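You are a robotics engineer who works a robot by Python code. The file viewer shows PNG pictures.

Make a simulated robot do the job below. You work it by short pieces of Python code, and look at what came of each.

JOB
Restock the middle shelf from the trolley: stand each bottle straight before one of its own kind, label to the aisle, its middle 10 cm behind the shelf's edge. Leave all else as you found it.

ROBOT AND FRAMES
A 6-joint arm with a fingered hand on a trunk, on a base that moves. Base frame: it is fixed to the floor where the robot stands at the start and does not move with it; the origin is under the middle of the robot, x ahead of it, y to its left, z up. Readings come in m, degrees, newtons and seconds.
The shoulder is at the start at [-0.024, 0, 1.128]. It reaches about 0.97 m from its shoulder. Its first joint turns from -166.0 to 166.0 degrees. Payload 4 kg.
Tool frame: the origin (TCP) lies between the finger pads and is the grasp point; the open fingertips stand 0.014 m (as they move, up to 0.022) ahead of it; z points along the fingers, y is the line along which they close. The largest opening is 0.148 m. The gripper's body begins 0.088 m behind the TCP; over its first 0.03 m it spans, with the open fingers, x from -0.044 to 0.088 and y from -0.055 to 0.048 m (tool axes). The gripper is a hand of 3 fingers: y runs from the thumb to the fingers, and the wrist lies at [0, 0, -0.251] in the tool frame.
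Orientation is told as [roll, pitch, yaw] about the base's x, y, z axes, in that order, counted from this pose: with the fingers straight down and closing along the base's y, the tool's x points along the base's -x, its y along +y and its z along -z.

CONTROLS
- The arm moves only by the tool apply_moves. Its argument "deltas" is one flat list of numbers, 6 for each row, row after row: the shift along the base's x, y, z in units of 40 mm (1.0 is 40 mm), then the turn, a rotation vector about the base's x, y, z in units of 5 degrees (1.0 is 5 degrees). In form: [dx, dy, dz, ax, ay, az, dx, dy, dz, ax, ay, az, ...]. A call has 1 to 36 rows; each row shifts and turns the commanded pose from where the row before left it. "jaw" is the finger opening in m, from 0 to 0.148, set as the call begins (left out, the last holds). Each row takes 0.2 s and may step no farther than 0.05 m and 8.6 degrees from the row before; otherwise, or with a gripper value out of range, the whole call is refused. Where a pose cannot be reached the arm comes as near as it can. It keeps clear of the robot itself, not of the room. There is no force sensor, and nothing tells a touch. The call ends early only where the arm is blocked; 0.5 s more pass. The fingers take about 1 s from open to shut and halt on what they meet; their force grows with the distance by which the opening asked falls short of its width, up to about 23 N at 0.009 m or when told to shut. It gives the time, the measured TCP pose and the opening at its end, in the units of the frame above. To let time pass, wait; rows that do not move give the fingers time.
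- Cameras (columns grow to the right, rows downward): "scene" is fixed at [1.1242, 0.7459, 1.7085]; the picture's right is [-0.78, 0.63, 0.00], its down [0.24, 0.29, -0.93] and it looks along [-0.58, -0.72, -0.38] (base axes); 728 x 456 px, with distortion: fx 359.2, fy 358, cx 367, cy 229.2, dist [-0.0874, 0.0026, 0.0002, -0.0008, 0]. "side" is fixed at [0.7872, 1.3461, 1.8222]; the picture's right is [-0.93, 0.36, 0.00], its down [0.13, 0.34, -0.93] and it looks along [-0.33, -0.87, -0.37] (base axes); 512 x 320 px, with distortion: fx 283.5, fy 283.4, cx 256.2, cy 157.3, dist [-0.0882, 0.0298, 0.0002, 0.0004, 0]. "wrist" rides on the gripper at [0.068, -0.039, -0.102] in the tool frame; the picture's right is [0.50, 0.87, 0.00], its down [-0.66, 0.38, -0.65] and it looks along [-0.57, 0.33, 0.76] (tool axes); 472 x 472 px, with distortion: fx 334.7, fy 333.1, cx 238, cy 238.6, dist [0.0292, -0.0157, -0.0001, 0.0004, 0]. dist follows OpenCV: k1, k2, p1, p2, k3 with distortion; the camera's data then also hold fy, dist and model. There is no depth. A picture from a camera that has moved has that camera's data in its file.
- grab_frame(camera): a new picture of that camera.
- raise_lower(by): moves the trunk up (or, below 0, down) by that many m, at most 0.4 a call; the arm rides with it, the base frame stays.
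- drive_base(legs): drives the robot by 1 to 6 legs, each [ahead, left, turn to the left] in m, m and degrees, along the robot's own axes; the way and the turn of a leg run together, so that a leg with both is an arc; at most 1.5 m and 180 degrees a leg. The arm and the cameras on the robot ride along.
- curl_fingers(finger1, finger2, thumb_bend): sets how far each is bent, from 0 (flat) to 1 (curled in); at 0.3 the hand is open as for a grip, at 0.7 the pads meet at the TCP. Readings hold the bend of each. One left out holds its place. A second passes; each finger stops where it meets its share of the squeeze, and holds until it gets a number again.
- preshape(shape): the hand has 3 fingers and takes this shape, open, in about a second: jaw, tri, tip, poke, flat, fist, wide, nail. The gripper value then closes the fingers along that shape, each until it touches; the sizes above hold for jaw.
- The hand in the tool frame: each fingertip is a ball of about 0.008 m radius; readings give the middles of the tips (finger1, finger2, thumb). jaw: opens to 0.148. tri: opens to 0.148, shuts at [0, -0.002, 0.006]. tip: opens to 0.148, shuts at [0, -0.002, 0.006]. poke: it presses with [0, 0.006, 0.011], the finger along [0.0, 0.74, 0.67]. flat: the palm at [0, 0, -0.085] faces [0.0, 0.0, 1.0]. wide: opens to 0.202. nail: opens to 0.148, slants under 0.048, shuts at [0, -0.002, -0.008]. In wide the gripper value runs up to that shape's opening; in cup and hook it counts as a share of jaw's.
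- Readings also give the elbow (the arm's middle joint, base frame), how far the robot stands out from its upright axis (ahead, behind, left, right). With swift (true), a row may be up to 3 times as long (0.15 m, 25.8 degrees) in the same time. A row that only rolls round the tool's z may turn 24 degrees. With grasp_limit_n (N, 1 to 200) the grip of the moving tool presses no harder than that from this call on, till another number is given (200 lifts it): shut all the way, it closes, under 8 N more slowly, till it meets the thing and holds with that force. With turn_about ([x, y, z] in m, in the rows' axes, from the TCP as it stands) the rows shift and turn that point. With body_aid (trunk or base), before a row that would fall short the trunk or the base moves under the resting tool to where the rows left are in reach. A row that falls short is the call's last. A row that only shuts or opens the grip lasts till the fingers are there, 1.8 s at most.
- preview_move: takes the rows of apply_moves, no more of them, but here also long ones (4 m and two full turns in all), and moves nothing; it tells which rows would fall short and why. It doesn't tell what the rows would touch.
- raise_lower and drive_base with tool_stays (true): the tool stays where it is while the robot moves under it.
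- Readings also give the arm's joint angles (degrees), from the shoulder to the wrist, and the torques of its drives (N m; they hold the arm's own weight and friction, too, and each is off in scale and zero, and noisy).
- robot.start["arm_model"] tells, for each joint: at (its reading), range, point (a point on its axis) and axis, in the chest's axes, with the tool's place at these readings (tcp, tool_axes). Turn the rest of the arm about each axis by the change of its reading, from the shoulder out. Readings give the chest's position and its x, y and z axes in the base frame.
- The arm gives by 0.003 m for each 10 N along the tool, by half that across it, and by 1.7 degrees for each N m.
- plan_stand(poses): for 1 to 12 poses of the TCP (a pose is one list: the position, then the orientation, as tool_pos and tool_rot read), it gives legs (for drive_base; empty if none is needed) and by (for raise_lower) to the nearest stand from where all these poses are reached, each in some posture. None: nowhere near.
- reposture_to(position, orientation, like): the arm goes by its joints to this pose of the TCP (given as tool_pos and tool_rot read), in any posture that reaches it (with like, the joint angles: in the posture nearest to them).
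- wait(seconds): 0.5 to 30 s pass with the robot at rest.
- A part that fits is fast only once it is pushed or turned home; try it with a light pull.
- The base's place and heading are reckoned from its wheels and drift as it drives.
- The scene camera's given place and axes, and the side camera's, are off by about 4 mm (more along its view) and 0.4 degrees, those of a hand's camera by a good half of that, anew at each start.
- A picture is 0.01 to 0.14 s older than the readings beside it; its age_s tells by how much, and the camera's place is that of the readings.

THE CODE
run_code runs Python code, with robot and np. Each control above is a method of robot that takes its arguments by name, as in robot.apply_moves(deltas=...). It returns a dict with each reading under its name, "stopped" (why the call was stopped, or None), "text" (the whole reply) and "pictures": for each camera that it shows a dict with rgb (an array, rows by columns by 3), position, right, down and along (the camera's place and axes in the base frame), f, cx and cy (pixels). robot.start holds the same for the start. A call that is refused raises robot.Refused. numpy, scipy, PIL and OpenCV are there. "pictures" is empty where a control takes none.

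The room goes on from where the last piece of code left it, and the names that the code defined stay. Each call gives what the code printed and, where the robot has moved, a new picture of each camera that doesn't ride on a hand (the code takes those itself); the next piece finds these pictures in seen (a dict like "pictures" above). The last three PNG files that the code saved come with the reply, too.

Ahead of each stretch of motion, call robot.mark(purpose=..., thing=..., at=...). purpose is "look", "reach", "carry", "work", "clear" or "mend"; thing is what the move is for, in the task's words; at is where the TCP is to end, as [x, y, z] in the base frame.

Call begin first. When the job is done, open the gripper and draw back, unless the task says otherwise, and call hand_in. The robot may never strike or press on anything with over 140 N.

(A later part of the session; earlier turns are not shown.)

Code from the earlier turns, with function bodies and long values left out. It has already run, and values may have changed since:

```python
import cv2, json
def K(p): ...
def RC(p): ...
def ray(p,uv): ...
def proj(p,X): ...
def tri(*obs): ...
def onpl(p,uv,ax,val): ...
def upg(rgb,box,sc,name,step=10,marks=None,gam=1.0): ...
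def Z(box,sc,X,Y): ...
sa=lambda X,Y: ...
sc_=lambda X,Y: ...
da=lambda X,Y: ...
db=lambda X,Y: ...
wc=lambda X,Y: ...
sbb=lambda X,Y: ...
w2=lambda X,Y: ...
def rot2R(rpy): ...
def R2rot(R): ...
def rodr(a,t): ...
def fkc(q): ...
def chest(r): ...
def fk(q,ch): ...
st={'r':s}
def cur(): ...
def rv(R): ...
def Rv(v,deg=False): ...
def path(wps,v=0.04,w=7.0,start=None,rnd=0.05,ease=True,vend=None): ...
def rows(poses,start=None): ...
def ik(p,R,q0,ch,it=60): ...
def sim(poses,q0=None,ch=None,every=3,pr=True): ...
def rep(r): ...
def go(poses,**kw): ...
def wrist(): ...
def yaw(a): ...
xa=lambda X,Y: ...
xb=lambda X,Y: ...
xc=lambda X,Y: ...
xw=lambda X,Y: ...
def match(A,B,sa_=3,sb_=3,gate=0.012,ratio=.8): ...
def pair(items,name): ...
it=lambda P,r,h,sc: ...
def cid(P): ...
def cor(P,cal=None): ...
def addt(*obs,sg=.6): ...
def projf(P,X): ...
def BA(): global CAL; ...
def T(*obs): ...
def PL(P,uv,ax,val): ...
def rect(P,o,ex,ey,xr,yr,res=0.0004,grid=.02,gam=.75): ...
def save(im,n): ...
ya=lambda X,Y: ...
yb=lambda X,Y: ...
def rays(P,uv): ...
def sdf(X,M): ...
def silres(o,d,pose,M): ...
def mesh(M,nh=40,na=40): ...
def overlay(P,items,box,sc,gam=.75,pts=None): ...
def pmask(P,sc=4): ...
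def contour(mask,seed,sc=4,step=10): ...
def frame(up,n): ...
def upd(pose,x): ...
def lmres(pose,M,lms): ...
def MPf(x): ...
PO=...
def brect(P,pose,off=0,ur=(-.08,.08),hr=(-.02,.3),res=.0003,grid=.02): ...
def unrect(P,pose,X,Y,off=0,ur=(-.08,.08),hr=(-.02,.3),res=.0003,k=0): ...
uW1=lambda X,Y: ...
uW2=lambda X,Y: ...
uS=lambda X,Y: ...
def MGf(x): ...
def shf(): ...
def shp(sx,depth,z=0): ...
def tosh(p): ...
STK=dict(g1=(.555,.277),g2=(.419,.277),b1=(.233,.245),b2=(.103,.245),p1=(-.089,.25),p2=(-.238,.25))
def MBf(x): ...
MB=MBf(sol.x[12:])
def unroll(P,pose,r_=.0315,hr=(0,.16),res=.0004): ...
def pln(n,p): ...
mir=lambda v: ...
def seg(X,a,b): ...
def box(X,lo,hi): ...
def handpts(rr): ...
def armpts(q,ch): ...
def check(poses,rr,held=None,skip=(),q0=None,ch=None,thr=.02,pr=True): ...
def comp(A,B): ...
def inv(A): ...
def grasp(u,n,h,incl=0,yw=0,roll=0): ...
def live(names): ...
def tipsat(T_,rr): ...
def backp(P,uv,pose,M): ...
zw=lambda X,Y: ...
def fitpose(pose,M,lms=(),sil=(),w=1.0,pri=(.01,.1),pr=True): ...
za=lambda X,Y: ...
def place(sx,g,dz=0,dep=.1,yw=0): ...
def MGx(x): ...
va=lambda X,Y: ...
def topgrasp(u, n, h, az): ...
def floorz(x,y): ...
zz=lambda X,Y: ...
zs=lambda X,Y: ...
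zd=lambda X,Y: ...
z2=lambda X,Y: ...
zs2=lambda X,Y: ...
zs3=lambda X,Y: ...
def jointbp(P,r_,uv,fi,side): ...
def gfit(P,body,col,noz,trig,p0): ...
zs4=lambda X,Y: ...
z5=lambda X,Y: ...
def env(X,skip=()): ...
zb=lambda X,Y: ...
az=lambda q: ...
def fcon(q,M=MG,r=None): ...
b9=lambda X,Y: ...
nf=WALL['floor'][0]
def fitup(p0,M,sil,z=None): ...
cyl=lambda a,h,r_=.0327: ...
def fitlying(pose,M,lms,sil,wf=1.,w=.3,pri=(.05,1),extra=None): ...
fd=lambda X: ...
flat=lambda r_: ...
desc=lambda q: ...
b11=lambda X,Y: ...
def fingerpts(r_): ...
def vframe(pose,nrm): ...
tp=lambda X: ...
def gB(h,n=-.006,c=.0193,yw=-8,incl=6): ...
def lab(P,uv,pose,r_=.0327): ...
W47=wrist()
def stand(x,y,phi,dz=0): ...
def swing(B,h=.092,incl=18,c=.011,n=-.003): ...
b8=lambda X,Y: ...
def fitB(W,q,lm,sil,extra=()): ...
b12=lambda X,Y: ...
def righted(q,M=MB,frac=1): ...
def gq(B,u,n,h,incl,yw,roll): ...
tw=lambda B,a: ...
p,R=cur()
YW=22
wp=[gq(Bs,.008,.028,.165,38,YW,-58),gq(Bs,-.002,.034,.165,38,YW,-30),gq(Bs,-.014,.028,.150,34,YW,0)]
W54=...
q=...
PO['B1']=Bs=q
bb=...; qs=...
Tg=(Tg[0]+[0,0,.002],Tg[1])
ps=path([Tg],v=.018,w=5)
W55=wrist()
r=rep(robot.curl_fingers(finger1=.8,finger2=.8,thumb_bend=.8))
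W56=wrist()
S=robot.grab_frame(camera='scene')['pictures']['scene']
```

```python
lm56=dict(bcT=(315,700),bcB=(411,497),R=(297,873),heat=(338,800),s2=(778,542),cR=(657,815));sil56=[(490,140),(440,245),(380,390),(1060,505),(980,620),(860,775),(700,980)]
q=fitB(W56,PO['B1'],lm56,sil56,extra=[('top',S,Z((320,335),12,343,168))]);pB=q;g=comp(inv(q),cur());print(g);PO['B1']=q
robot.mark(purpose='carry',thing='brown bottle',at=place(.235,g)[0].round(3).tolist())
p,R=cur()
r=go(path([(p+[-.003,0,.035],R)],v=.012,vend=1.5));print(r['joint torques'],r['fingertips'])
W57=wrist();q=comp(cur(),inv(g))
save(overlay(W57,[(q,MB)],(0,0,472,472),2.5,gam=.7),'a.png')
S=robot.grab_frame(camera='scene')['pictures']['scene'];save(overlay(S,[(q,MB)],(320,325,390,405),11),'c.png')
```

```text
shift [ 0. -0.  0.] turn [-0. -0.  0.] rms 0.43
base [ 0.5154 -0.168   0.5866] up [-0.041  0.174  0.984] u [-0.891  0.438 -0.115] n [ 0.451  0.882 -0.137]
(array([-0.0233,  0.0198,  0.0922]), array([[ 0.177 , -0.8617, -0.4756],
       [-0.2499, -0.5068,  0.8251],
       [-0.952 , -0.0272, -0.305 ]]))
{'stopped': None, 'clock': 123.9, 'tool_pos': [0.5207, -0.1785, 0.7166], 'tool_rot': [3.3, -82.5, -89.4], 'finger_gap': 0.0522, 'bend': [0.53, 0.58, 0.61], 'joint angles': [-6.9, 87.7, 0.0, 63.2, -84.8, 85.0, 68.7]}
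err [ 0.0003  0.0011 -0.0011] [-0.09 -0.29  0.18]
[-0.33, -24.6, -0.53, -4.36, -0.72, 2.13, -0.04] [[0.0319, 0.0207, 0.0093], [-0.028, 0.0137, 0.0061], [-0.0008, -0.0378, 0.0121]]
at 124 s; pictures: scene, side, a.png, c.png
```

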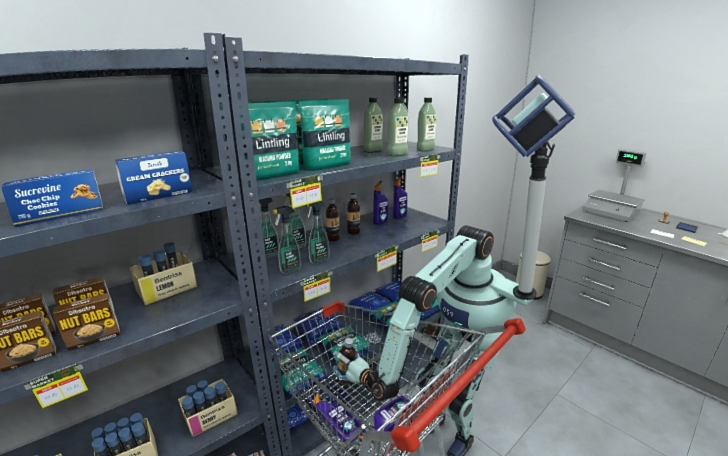

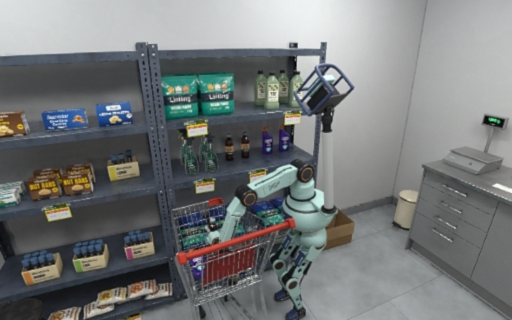

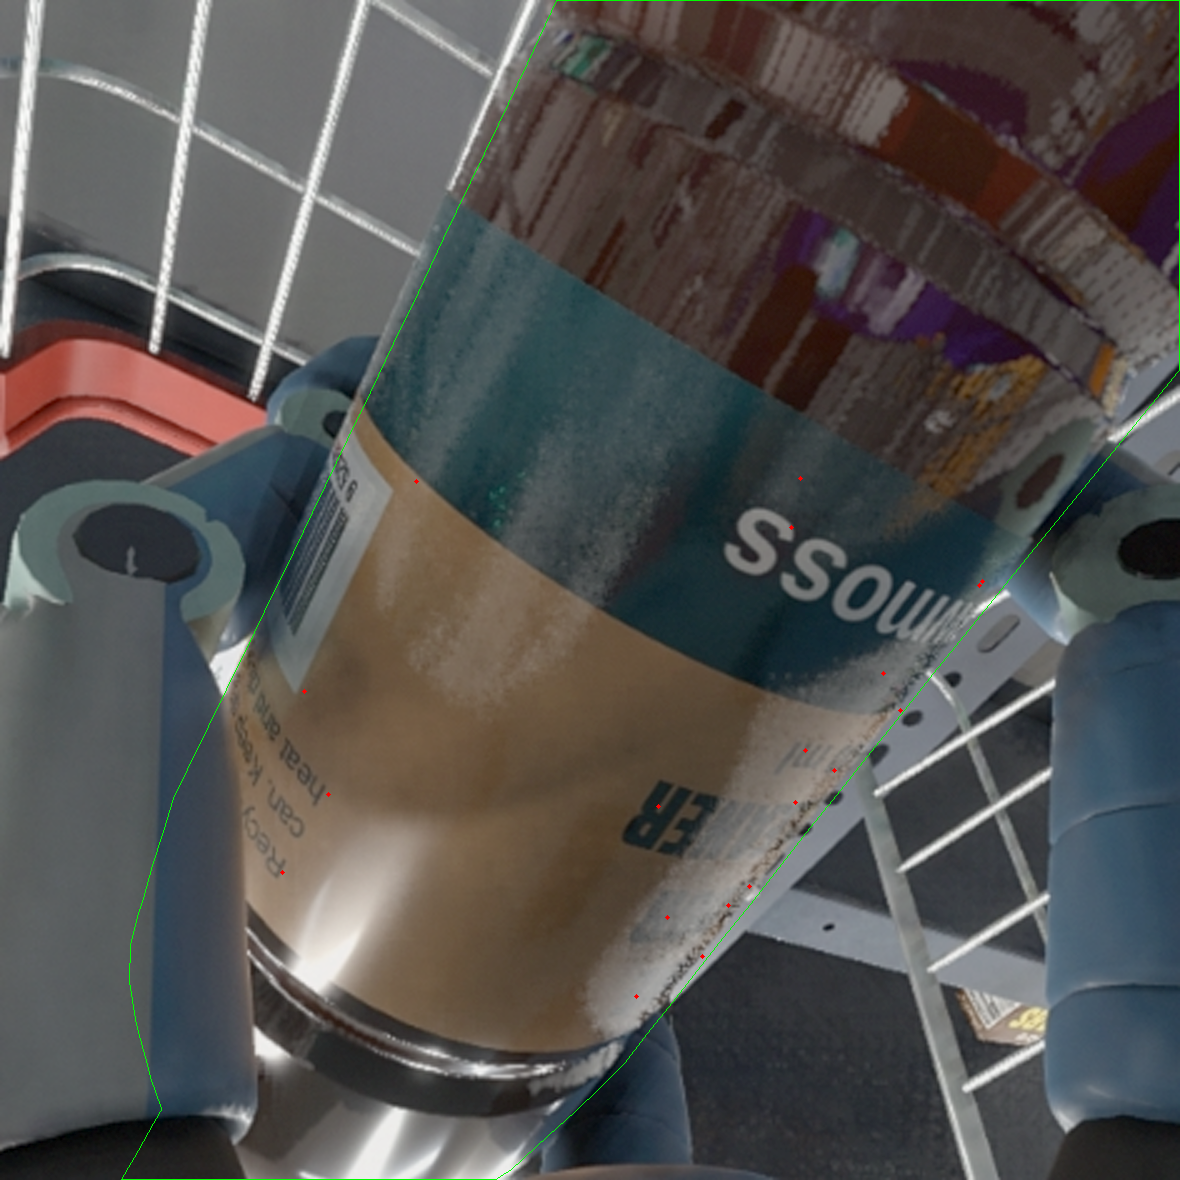

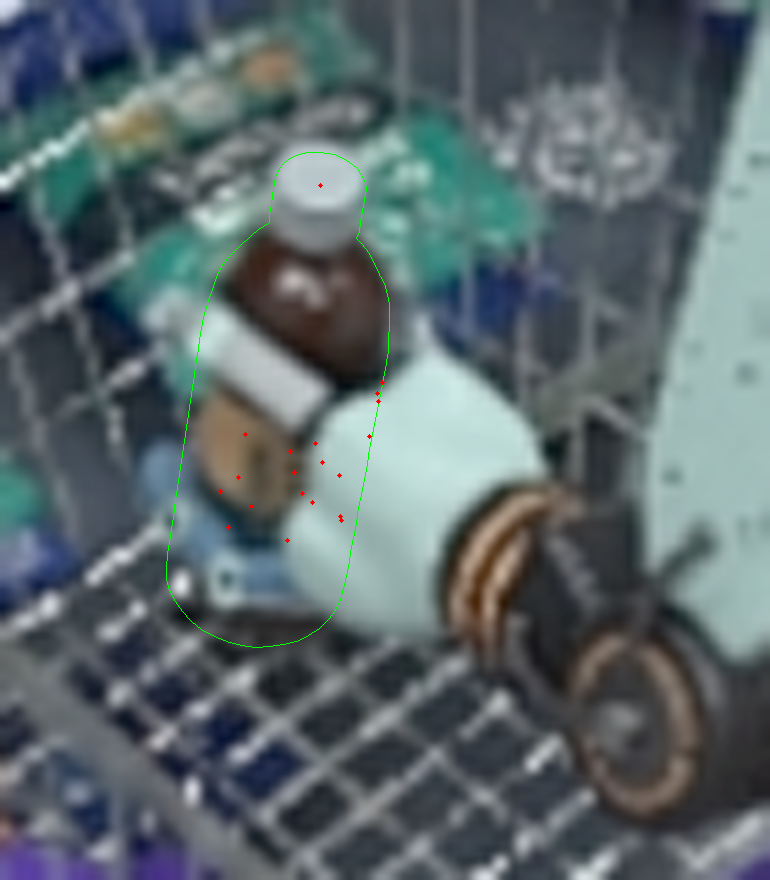

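```python
lm57=dict(bcT=(298,697),bcB=(392,491),R=(276,870),heat=(322,796),s2=(760,540),cR=(638,815));sil57=[(487,110),(435,225),(362,380),(1050,515),(975,620),(850,775),(690,985)]
q=fitB(W57,q,lm57,sil57,extra=[('top',S,Z((320,325),11,317,182))]);g=comp(inv(q),cur());print(g)
ch0=chest(st['r'])
def tasks():
    T_={}
    T_['b1']=place(.235,g);T_['b1pre']=place(.235,g,.02,-.06)
    gb=grasp(-.014,-.028,.089,18,0,0)
    T_['b2']=place(.103,gb);T_['b2pre']=place(.103,gb,.02,-.06)
    gp=grasp(-.014,-.003,.075,8,0,0)
    for k in('p1','p2'):T_[k]=place(STK[k][0],gp);T_[k+'pre']=place(STK[k][0],gp,.02,-.06)
    T_['wrap']=comp(stand(.49,-.17,92),gb)
    T_['B2top']=comp(PO['B2'],topgrasp(0,0,.135,0))
    for k in('P1','P2'):T_[k]=comp(PO[k],gp)
    return T_
T_=tasks()
for d in([0,0,0],[.03,.15,0],[.04,.2,0],[.06,.2,0],[.04,.25,0]):
    ch=(ch0[0]+d,ch0[1]);sh=np.array([-.024,0,1.129])+d
    print(d,{k:round(float(np.linalg.norm(p-R[:,2]*.251-sh)),2) for k,(p,R) in T_.items()})
for d in([.03,.15,0],[.04,.2,0],[.04,.2,.03],[.06,.2,0]):
    ch=(ch0[0]+d,ch0[1])
    for k in('wrap','P2','P1'):
        qq,e=ik(*T_[k],np.array([-20,80,0,60,-60 if k=='wrap' else -10,80 if k=='wrap' else 40,50.]),ch);print(d,k,end=' ');check([T_[k]],.082,q0=qq,ch=ch,skip=('B1','B2'),thr=.05)
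```

```text
shift [-0.  0. -0.] turn [0. 0. 0.] rms 0.31
base [ 0.5113 -0.1661  0.6212] up [-0.032  0.166  0.986] u [-0.902  0.419 -0.1  ] n [ 0.43   0.893 -0.136]
(array([-0.0232,  0.02  ,  0.0917]), array([[ 0.1548, -0.8727, -0.4631],
       [-0.2508, -0.4881,  0.836 ],
       [-0.9556, -0.0133, -0.2945]]))
[0, 0, 0] {'b1': 0.33, 'b1pre': 0.21, 'b2': 0.3, 'b2pre': 0.18, 'p1': 0.24, 'p1pre': 0.1, 'p2': 0.32, 'p2pre': 0.23, 'wrap': 0.66, 'B2top': 0.56, 'P1': 0.6, 'P2': 0.71}
[0.03, 0.15, 0] {'b1': 0.46, 'b1pre': 0.31, 'b2': 0.43, 'b2pre': 0.28, 'p1': 0.39, 'p1pre': 0.24, 'p2': 0.46, 'p2pre': 0.33, 'wrap': 0.64, 'B2top': 0.5, 'P1': 0.57, 'P2': 0.71}
[0.04, 0.2, 0] {'b1': 0.5, 'b1pre': 0.35, 'b2': 0.48, 'b2pre': 0.32, 'p1': 0.45, 'p1pre': 0.29, 'p2': 0.5, 'p2pre': 0.38, 'wrap': 0.64, 'B2top': 0.48, 'P1': 0.57, 'P2': 0.71}
[0.06, 0.2, 0] {'b1': 0.5, 'b1pre': 0.34, 'b2': 0.47, 'b2pre': 0.32, 'p1': 0.45, 'p1pre': 0.3, 'p2': 0.51, 'p2pre': 0.39, 'wrap': 0.62, 'B2top': 0.47, 'P1': 0.55, 'P2': 0.7}
[0.04, 0.25, 0] {'b1': 0.55, 'b1pre': 0.4, 'b2': 0.52, 'b2pre': 0.37, 'p1': 0.49, 'p1pre': 0.34, 'p2': 0.55, 'p2pre': 0.41, 'wrap': 0.65, 'B2top': 0.48, 'P1': 0.58, 'P2': 0.73}
[0.03, 0.15, 0] wrap 1 rows; ik err 0.0000 max dq  end q [ 10.  88.  69. -98.  74.  75.] min [ 10.  88.  69. -98.  74.  75.] max [ 10.  88.  69. -98.  74.  75.]
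  f0-floor 8mm@0; f2-near 31mm@0; cam-floor 34mm@0; f0-front 43mm@0
[0.03, 0.15, 0] P2 1 rows; ik err 0.0000 max dq  end q [ 15.  88.  38.   7.  46. -22.] min [ 15.  88.  38.   7.  46. -22.] max [ 15.  88.  38.   7.  46. -22.]
  f1-floor -2mm@0; f0-P2 3mm@0; f1-P2 3mm@0; f2-floor 5mm@0; f1-far 9mm@0; f2-P2 15mm@0; f0-far 18mm@0; f0-floor 21mm@0; palm-far 26mm@0; wrist-far 40mm@0; flange-far 43mm@0
[0.03, 0.15, 0] P1 1 rows; ik err 0.0000 max dq  end q [  7.  71.  89.   2.  20. -98.] min [  7.  71.  89.   2.  20. -98.] max [  7.  71.  89.   2.  20. -98.]
  f2-floor 0mm@0; f0-P1 3mm@0; f1-P1 3mm@0; f1-floor 5mm@0; f2-P1 15mm@0; f0-floor 25mm@0; f0-rear 33mm@0; f1-rear 46mm@0
[0.04, 0.2, 0] wrap 1 rows; ik err 0.0000 max dq  end q [  15.   88.   69. -103.   72.   75.] min [  15.   88.   69. -103.   72.   75.] max [  15.   88.   69. -103.   72.   75.]
  f0-floor 8mm@0; f2-near 31mm@0; cam-floor 34mm@0; f0-front 43mm@0
[0.04, 0.2, 0] P2 1 rows; ik err 0.0000 max dq  end q [ 19.  90.  34.   8.  49. -27.] min [ 19.  90.  34.   8.  49. -27.] max [ 19.  90.  34.   8.  49. -27.]
  f1-floor -2mm@0; f0-P2 3mm@0; f1-P2 3mm@0; f2-floor 5mm@0; f1-far 9mm@0; f2-P2 15mm@0; f0-far 18mm@0; f0-floor 21mm@0; palm-far 26mm@0; wrist-far 39mm@0; flange-far 43mm@0
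[0.04, 0.2, 0] P1 1 rows; ik err 0.0000 max dq  end q [  13.   71.   89.    2.   20. -104.] min [  13.   71.   89.    2.   20. -104.] max [  13.   71.   89.    2.   20. -104.]
  f2-floor 0mm@0; f0-P1 3mm@0; f1-P1 3mm@0; f1-floor 5mm@0; f2-P1 15mm@0; f0-floor 25mm@0; f0-rear 33mm@0; f1-rear 46mm@0
[0.04, 0.2, 0.03] wrap 1 rows; ik err 0.0000 max dq  end q [  15.   94.   62. -102.   72.   74.] min [  15.   94.   62. -102.   72.   74.] max [  15.   94.   62. -102.   72.   74.]
  f0-floor 8mm@0; f2-near 31mm@0; cam-floor 34mm@0; f0-front 43mm@0
[0.04, 0.2, 0.03] P2 1 rows; ik err 0.0000 max dq  end q [ 19. 100.  17.   7.  55. -25.] min [ 19. 100.  17.   7.  55. -25.] max [ 19. 100.  17.   7.  55. -25.]
  f1-floor -2mm@0; f0-P2 3mm@0; f1-P2 3mm@0; f2-floor 5mm@0; f1-far 9mm@0; f2-P2 15mm@0; f0-far 18mm@0; f0-floor 21mm@0; palm-far 26mm@0; elbow-near 31mm@0; upper-near 34mm@0; wrist-far 39mm@0; flange-far 43mm@0
[0.04, 0.2, 0.03] P1 1 rows; ik err 0.0000 max dq  end q [  13.   76.   85.    2.   20. -104.] min [  13.   76.   85.    2.   20. -104.] max [  13.   76.   85.    2.   20. -104.]
  f2-floor 0mm@0; f0-P1 3mm@0; f1-P1 3mm@0; f1-floor 5mm@0; f2-P1 15mm@0; f0-floor 25mm@0; f0-rear 33mm@0; f1-rear 46mm@0
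[0.06, 0.2, 0] wrap 1 rows; ik err 0.0000 max dq  end q [  16.   87.   73. -105.   73.   79.] min [  16.   87.   73. -105.   73.   79.] max [  16.   87.   73. -105.   73.   79.]
  f0-floor 8mm@0; f2-near 31mm@0; cam-floor 34mm@0; f0-front 43mm@0
[0.06, 0.2, 0] P2 1 rows; ik err 0.0000 max dq  end q [ 20.  85.  45.   9.  42. -29.] min [ 20.  85.  45.   9.  42. -29.] max [ 20.  85.  45.   9.  42. -29.]
  f1-floor -2mm@0; f0-P2 3mm@0; f1-P2 3mm@0; f2-floor 5mm@0; f1-far 9mm@0; f2-P2 15mm@0; f0-far 18mm@0; f0-floor 21mm@0; palm-far 26mm@0; wrist-far 38mm@0; flange-far 43mm@0
[0.06, 0.2, 0] P1 1 rows; ik err 0.0000 max dq  end q [  13.   70.   93.    2.   17. -105.] min [  13.   70.   93.    2.   17. -105.] max [  13.   70.   93.    2.   17. -105.]
  f2-floor 0mm@0; f0-P1 3mm@0; f1-P1 3mm@0; f1-floor 5mm@0; f2-P1 15mm@0; f0-floor 25mm@0; f0-rear 33mm@0; f1-rear 46mm@0
at 124 s; pictures: none, as the robot has not moved
```

```python
SD=robot.grab_frame(camera='side')['pictures']['side']
def grid(P,box,sc,z=0,xs=np.arange(-.4,.81,.1),ys=np.arange(-.4,.61,.1)):
    x0,y0,x1,y1=box;im=cv2.resize(P['rgb'][y0:y1,x0:x1],None,fx=sc,fy=sc,interpolation=cv2.INTER_CUBIC);im=((im/255.)**.7*255).astype(np.uint8)
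    for x in xs:
        for y in ys:
            u=((projf(cor(P),np.array([x,y,z]))-[x0,y0]+.5)*sc).astype(int)
            cv2.circle(im,tuple(u.tolist()),2,(255,255,0),-1)
            if round(x*10)%2==0 and round(y*10)%2==0:cv2.putText(im,'%.1f,%.1f'%(x,y),tuple((u+[3,-3]).tolist()),0,.4,(255,0,0),1)
    return im
save(grid(SD,(190,200,380,320),6),'a.png');save(grid(S,(380,300,560,456),6),'b.png')
save(grid(W47,(0,0,472,472),2.4),'c.png')
```

```text
at 124 s; pictures: a.png, b.png, c.png
```

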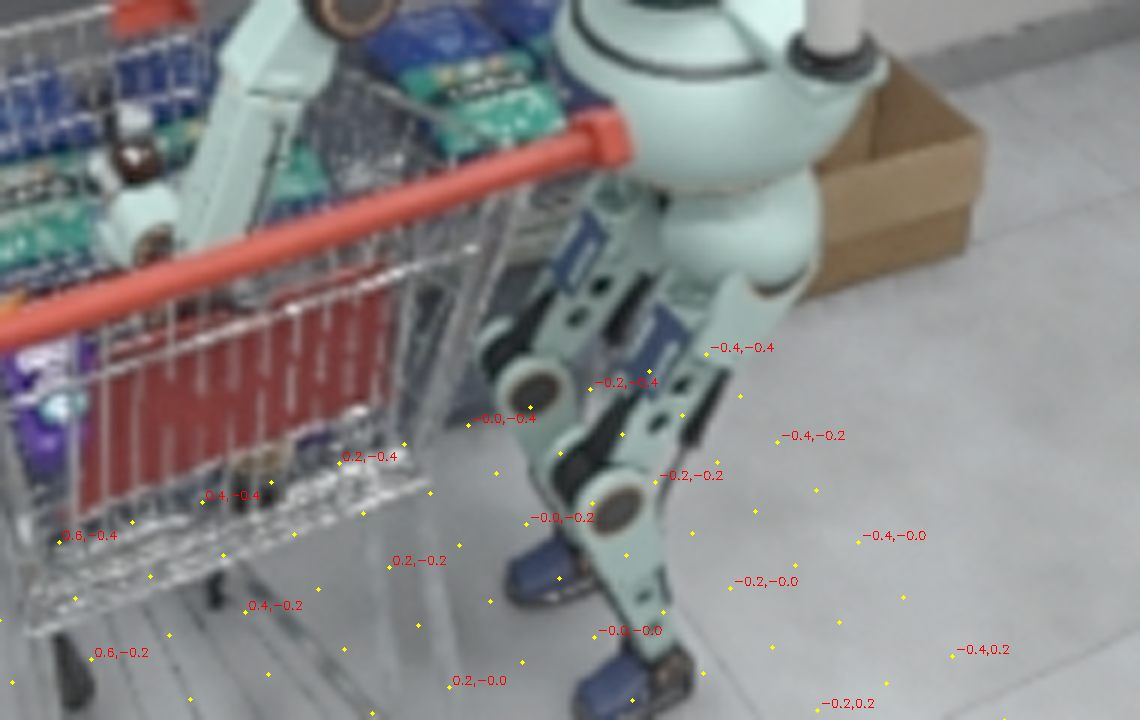

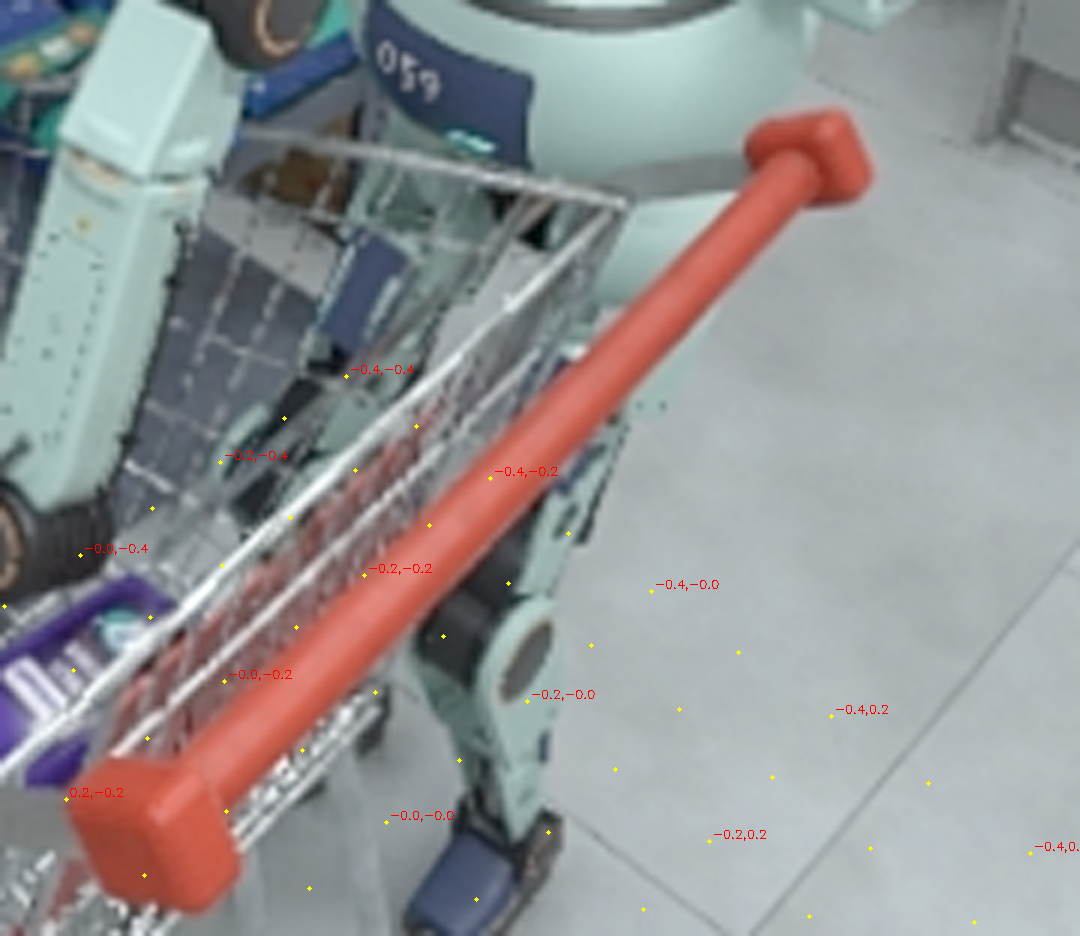

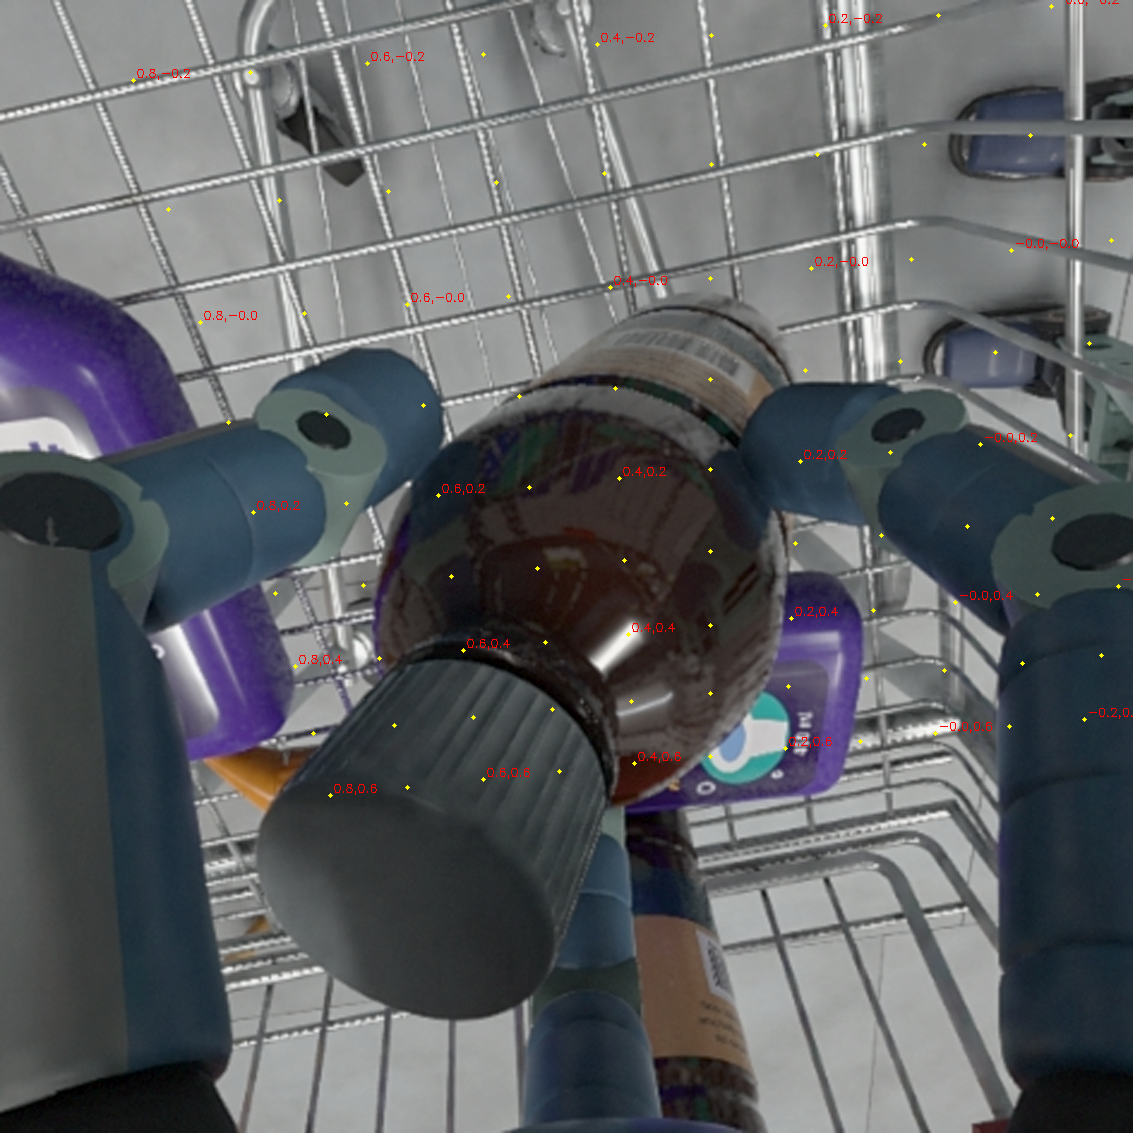

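```python
Wp=place(.375,g,.03,-.11);p,R=cur();Rm=Rv(rv(Wp[1]@R.T)*.6)@R
ps=path([(p+[-.02,0,.12],R),(np.array([.44,-.22,1.03]),Rm),Wp],v=.035,w=6,rnd=.07,vend=3.5)
qs,bb=check(ps,[.038,.031,.038],held=('B1',inv(g)),thr=.04)
print(Wp[0],np.linalg.norm(Wp[0]-Wp[1][:,2]*.251-[-.024,0,1.129]))
pv=robot.preview_move(deltas=rows(ps));print(pv['text'][:600])
```

```text
15 rows; ik err 0.0000 max dq [4. 7. 7. 5. 5. 2.] end q [  14.    3.  141. -123.   53.   65.] min [  -7.    3.   67. -123.   53.   65.] max [ 14.  85. 141. -85.  85.  77.]
  
[ 0.3948 -0.2737  1.1307] 0.3123462465515888
every row is in reach
fingertips at the last pose, as now bent (base frame): [[0.412, -0.263, 1.098], [0.414, -0.279, 1.156], [0.368, -0.303, 1.128]]
at 124 s; pictures: scene, side
```

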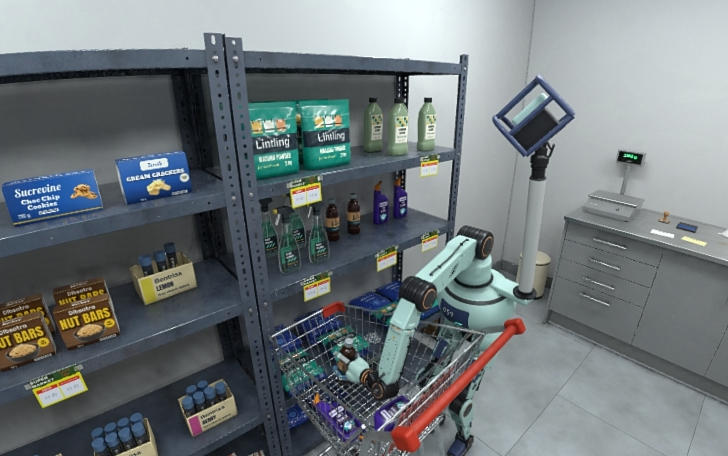

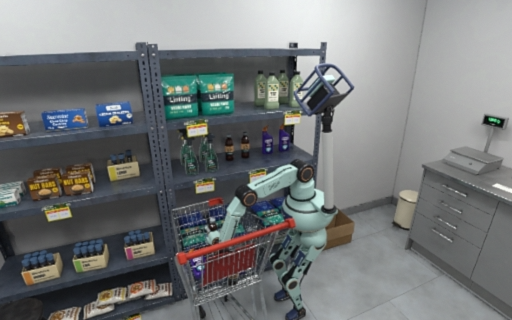

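```python
Wp=place(.395,g,.03,-.105)
ps=path([(p+[-.02,0,.12],R),(np.array([.45,-.22,1.03]),Rm),Wp],v=.035,w=6,rnd=.07,vend=3.5)
qs,bb=check(ps,[.038,.031,.038],held=('B1',inv(g)),thr=.04)
r=go(ps);print(r['joint torques'],r['fingertips'])
W58=wrist();q=comp(cur(),inv(g))
save(overlay(W58,[(q,MB)],(0,0,472,472),2.0,gam=.7),'a.png')
S58=S=robot.grab_frame(camera='scene')['pictures']['scene'];uv=projf(cor(S),q[0]+[0,0,.1]);bS=(int(uv[0])-40,int(uv[1])-40,int(uv[0])+40,int(uv[1])+40);print(bS)
save(overlay(S,[(q,MB)],bS,10),'c.png')
```

```text
15 rows; ik err 0.0000 max dq [4. 7. 7. 5. 5. 2.] end q [  14.    5.  138. -122.   53.   64.] min [  -7.    5.   67. -122.   53.   64.] max [ 14.  85. 138. -85.  85.  76.]
  
{'stopped': None, 'clock': 127.2, 'tool_pos': [0.4151, -0.278, 1.1325], 'tool_rot': [-4.1, -72.7, -55.2], 'finger_gap': 0.0517, 'bend': [0.54, 0.58, 0.61], 'joint angles': [13.3, 5.2, 0.0, 137.3, -121.2, 52.7, 62.9]}
err [0.0001 0.     0.0018] [-0.12  0.46 -0.34]
[0.1, -12.93, -0.33, -7.3, -0.67, 1.96, -0.04] [[0.0307, 0.0212, 0.0094], [-0.0268, 0.013, 0.0055], [-0.0008, -0.0378, 0.0121]]
(310, 204, 390, 284)
at 127 s; pictures: scene, side, a.png, c.png
```

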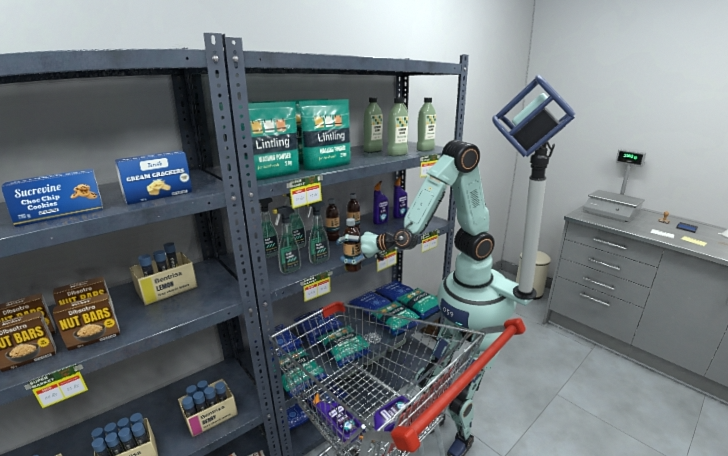

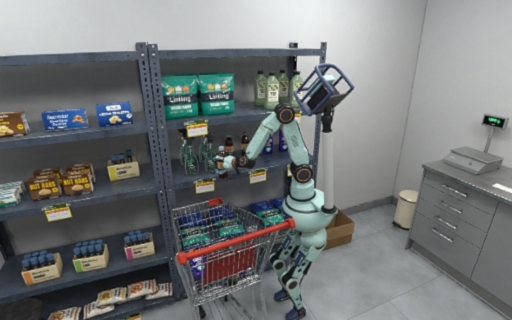

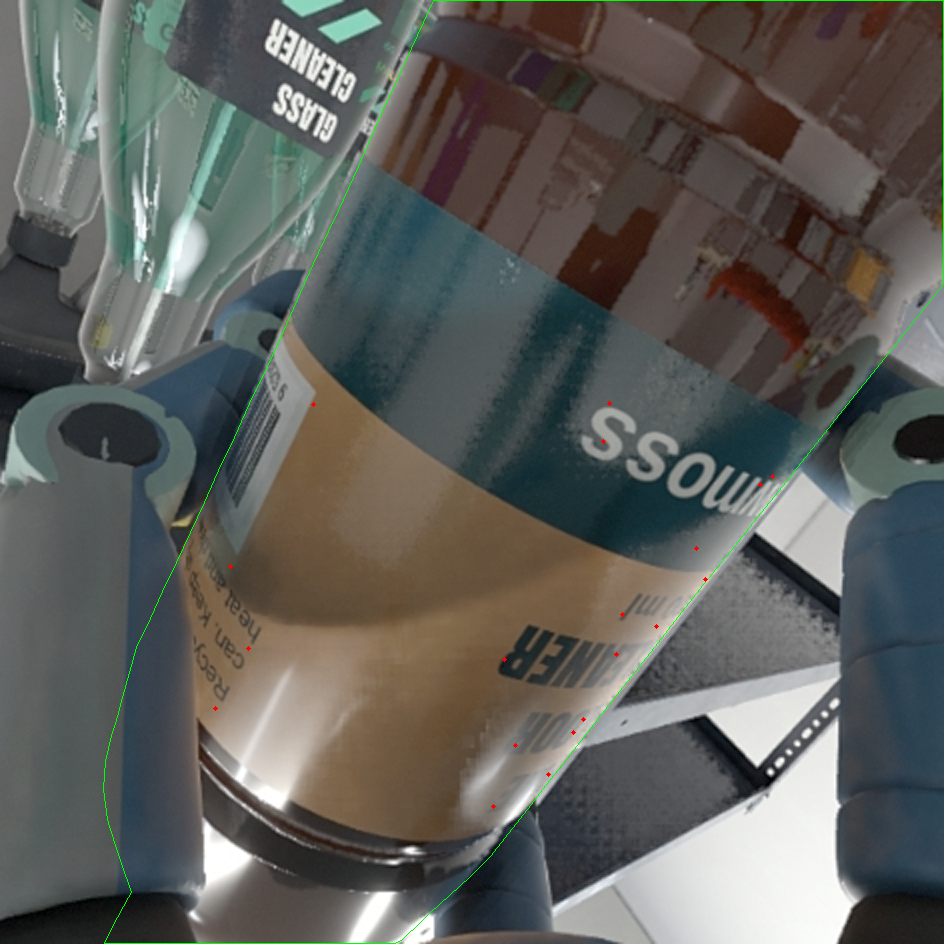

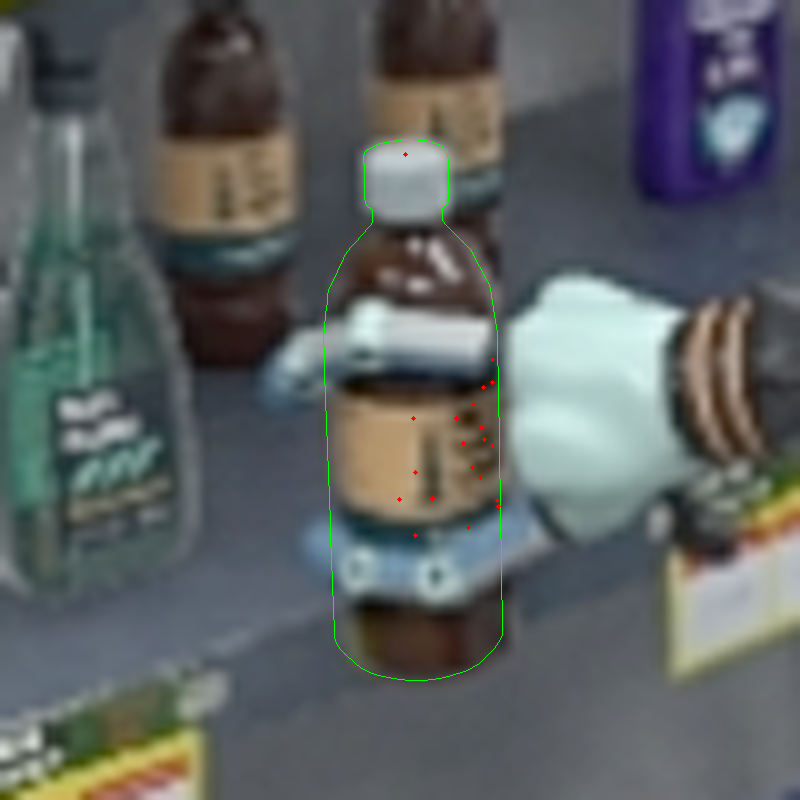

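```python
p58=cur()
r=rep(robot.drive_base(legs=[[.035,.2,0]],tool_stays=True));print(r['text'])
W59=wrist();q=comp(cur(),inv(g))
save(overlay(W59,[(q,MB)]+live(['G2']),(0,0,472,472),2.0,gam=.7),'a.png')
S=robot.grab_frame(camera='scene')['pictures']['scene']
save(overlay(S,[(q,MB)],bS,10),'c.png')
```

```text
{'stopped': 'stopped in leg 1: the robot was blocked; the commanded pose is now the measured one', 'clock': 135.2, 'tool_pos': [0.4176, -0.2799, 1.1306], 'tool_rot': [-4.1, -72.8, -55.1], 'finger_gap': 0.0515, 'bend': [0.54, 0.58, 0.61], 'joint angles': [40.2, 11.8, 0.0, 128.9, -152.8, 40.1, 78.1]}
clock: 135.2
tool_pos: [0.4176, -0.2799, 1.1306]
tool_rot: [-4.1, -72.8, -55.1]
finger_gap: 0.0515
shape: fingers
bend: [0.54, 0.58, 0.61]
fingertips: [[0.0305, 0.021, 0.0087], [-0.0268, 0.013, 0.0055], [-0.0008, -0.0378, 0.0121]]
joint angles: [40.2, 11.8, 0.0, 128.9, -152.8, 40.1, 78.1]
joint torques: [1.3, -15.85, -0.43, -8.03, -0.27, 2.06, -0.03]
elbow: [0.1394, 0.0857, 1.4729]
trunk travel left (down, up): [-0.277, 0.04]
robot x, y, heading: [0.027, 0.1606, 0.1]
stands out: [0.423, 0.276, 0.335, 0.482]
chest position: [-0.0243, 0.1596, 1.1316]
chest axes: [[0.9915, 0.0031, -0.1301], [-0.0031, 1.0, 0.0002], [0.1301, 0.0002, 0.9915]]
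stopped in leg 1: the robot was blocked; the commanded pose is now the measured one
clock: 135.2
tool_pos: [0.4176, -0.2799, 1.1306]
tool_rot: [-4.1, -72.8, -55.1]
finger_gap: 0.0515
shape: fingers
bend: [0.54, 0.58, 0.61]
fingertips: [[0.0305, 0.021, 0.0087], [-0.0268, 0.013, 0.0055], [-0.0008, -0.0378, 0.0121]]
joint angles: [40.2, 11.8, 0.0, 128.9, -152.8, 40.1, 78.1]
joint torques: [1.3, -15.85, -0.43, -8.03, -0.27, 2.06, -0.03]
elbow: [0.1394, 0.0857, 1.4729]
trunk travel left (down, up): [-0.277, 0.04]
robot x, y, heading: [0.027, 0.1606, 0.1]
stands out: [0.423, 0.276, 0.335, 0.482]
chest position: [-0.0243, 0.1596, 1.1316]
chest axes: [[0.9915, 0.0031, -0.1301], [-0.0031, 1.0, 0.0002], [0.1301, 0.0002, 0.9915]]
stopped in leg 1: the robot was blocked; the commanded pose is now the measured one
at 135 s; pictures: scene, side, a.png, c.png
```

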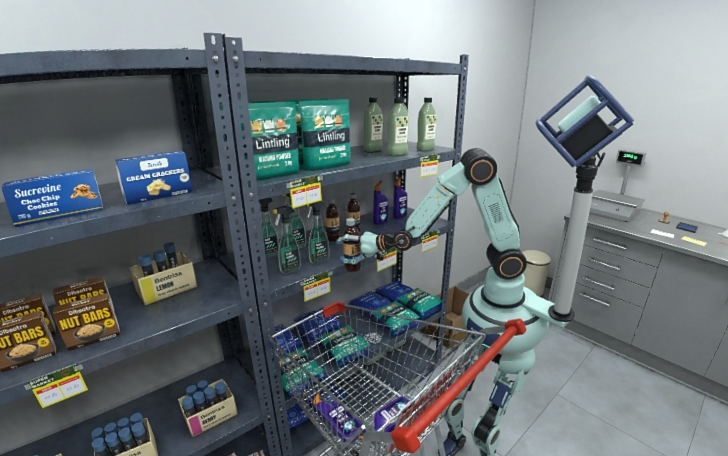

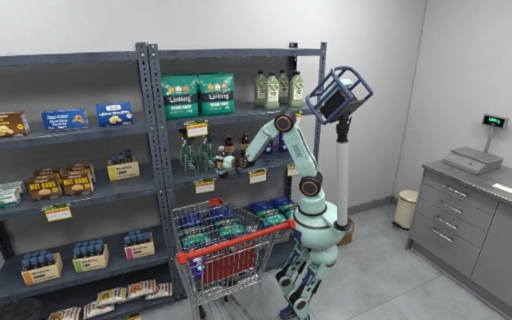

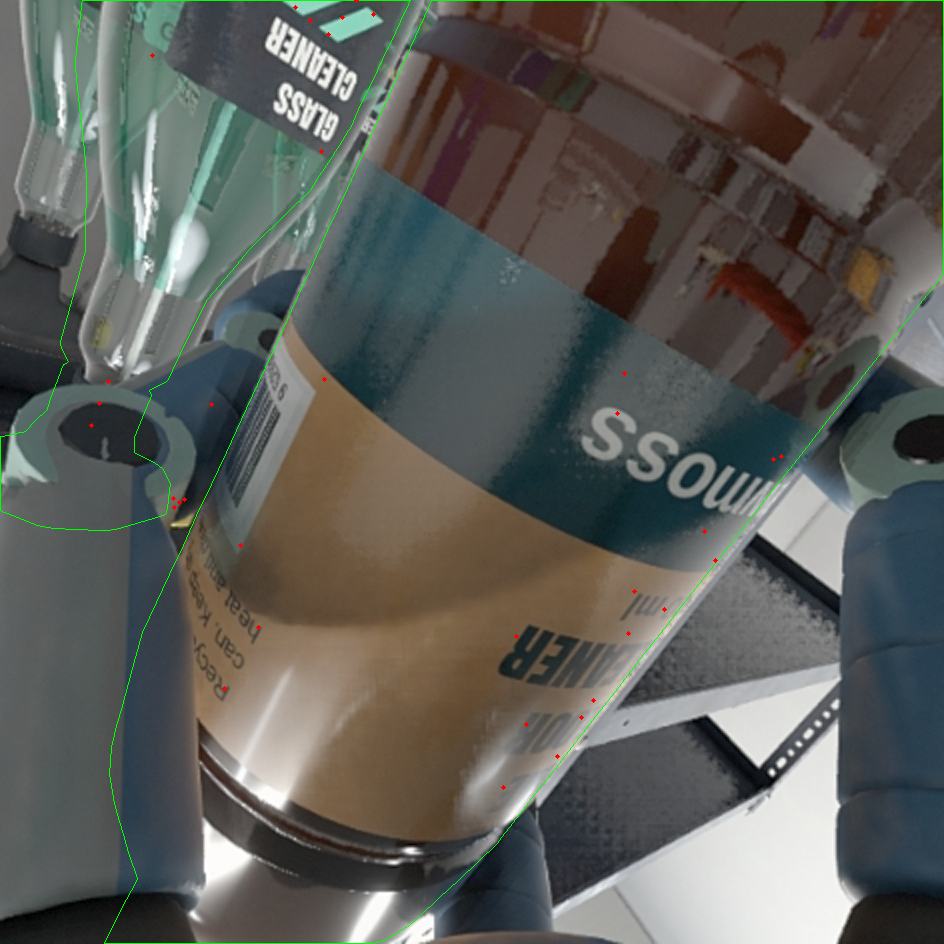

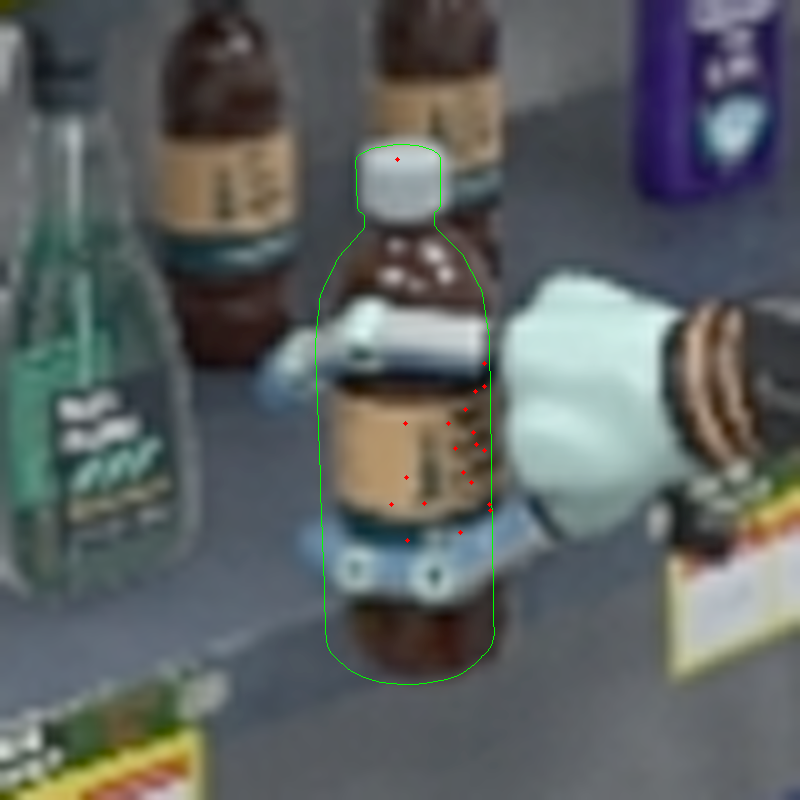

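```python
rr_=robot.grab_frame(camera='wrist');print({k:v for k,v in rr_.items() if k not in('pictures',)})
SD2=robot.grab_frame(camera='side')['pictures']['side'];S=robot.grab_frame(camera='scene')['pictures']['scene']
def ana(A,B,box,sc):
    x0,y0,x1,y1=box;f=lambda P:cv2.resize(cv2.cvtColor(P['rgb'][y0:y1,x0:x1],cv2.COLOR_RGB2GRAY),None,fx=sc,fy=sc,interpolation=cv2.INTER_CUBIC)
    a,b=f(A),f(B);return np.dstack([a,b,b])
save(ana(S58,S,(260,280,560,456),4),'a.png')
upg(S['rgb'],(430,270,590,456),6,'b.png',step=20,gam=.8);upg(SD2['rgb'],(230,180,370,320),7,'c.png',step=20,gam=.8)
```

```text
{'stopped': None, 'text': 'taken', 'taken': ''}
at 135 s; pictures: a.png, b.png, c.png
```

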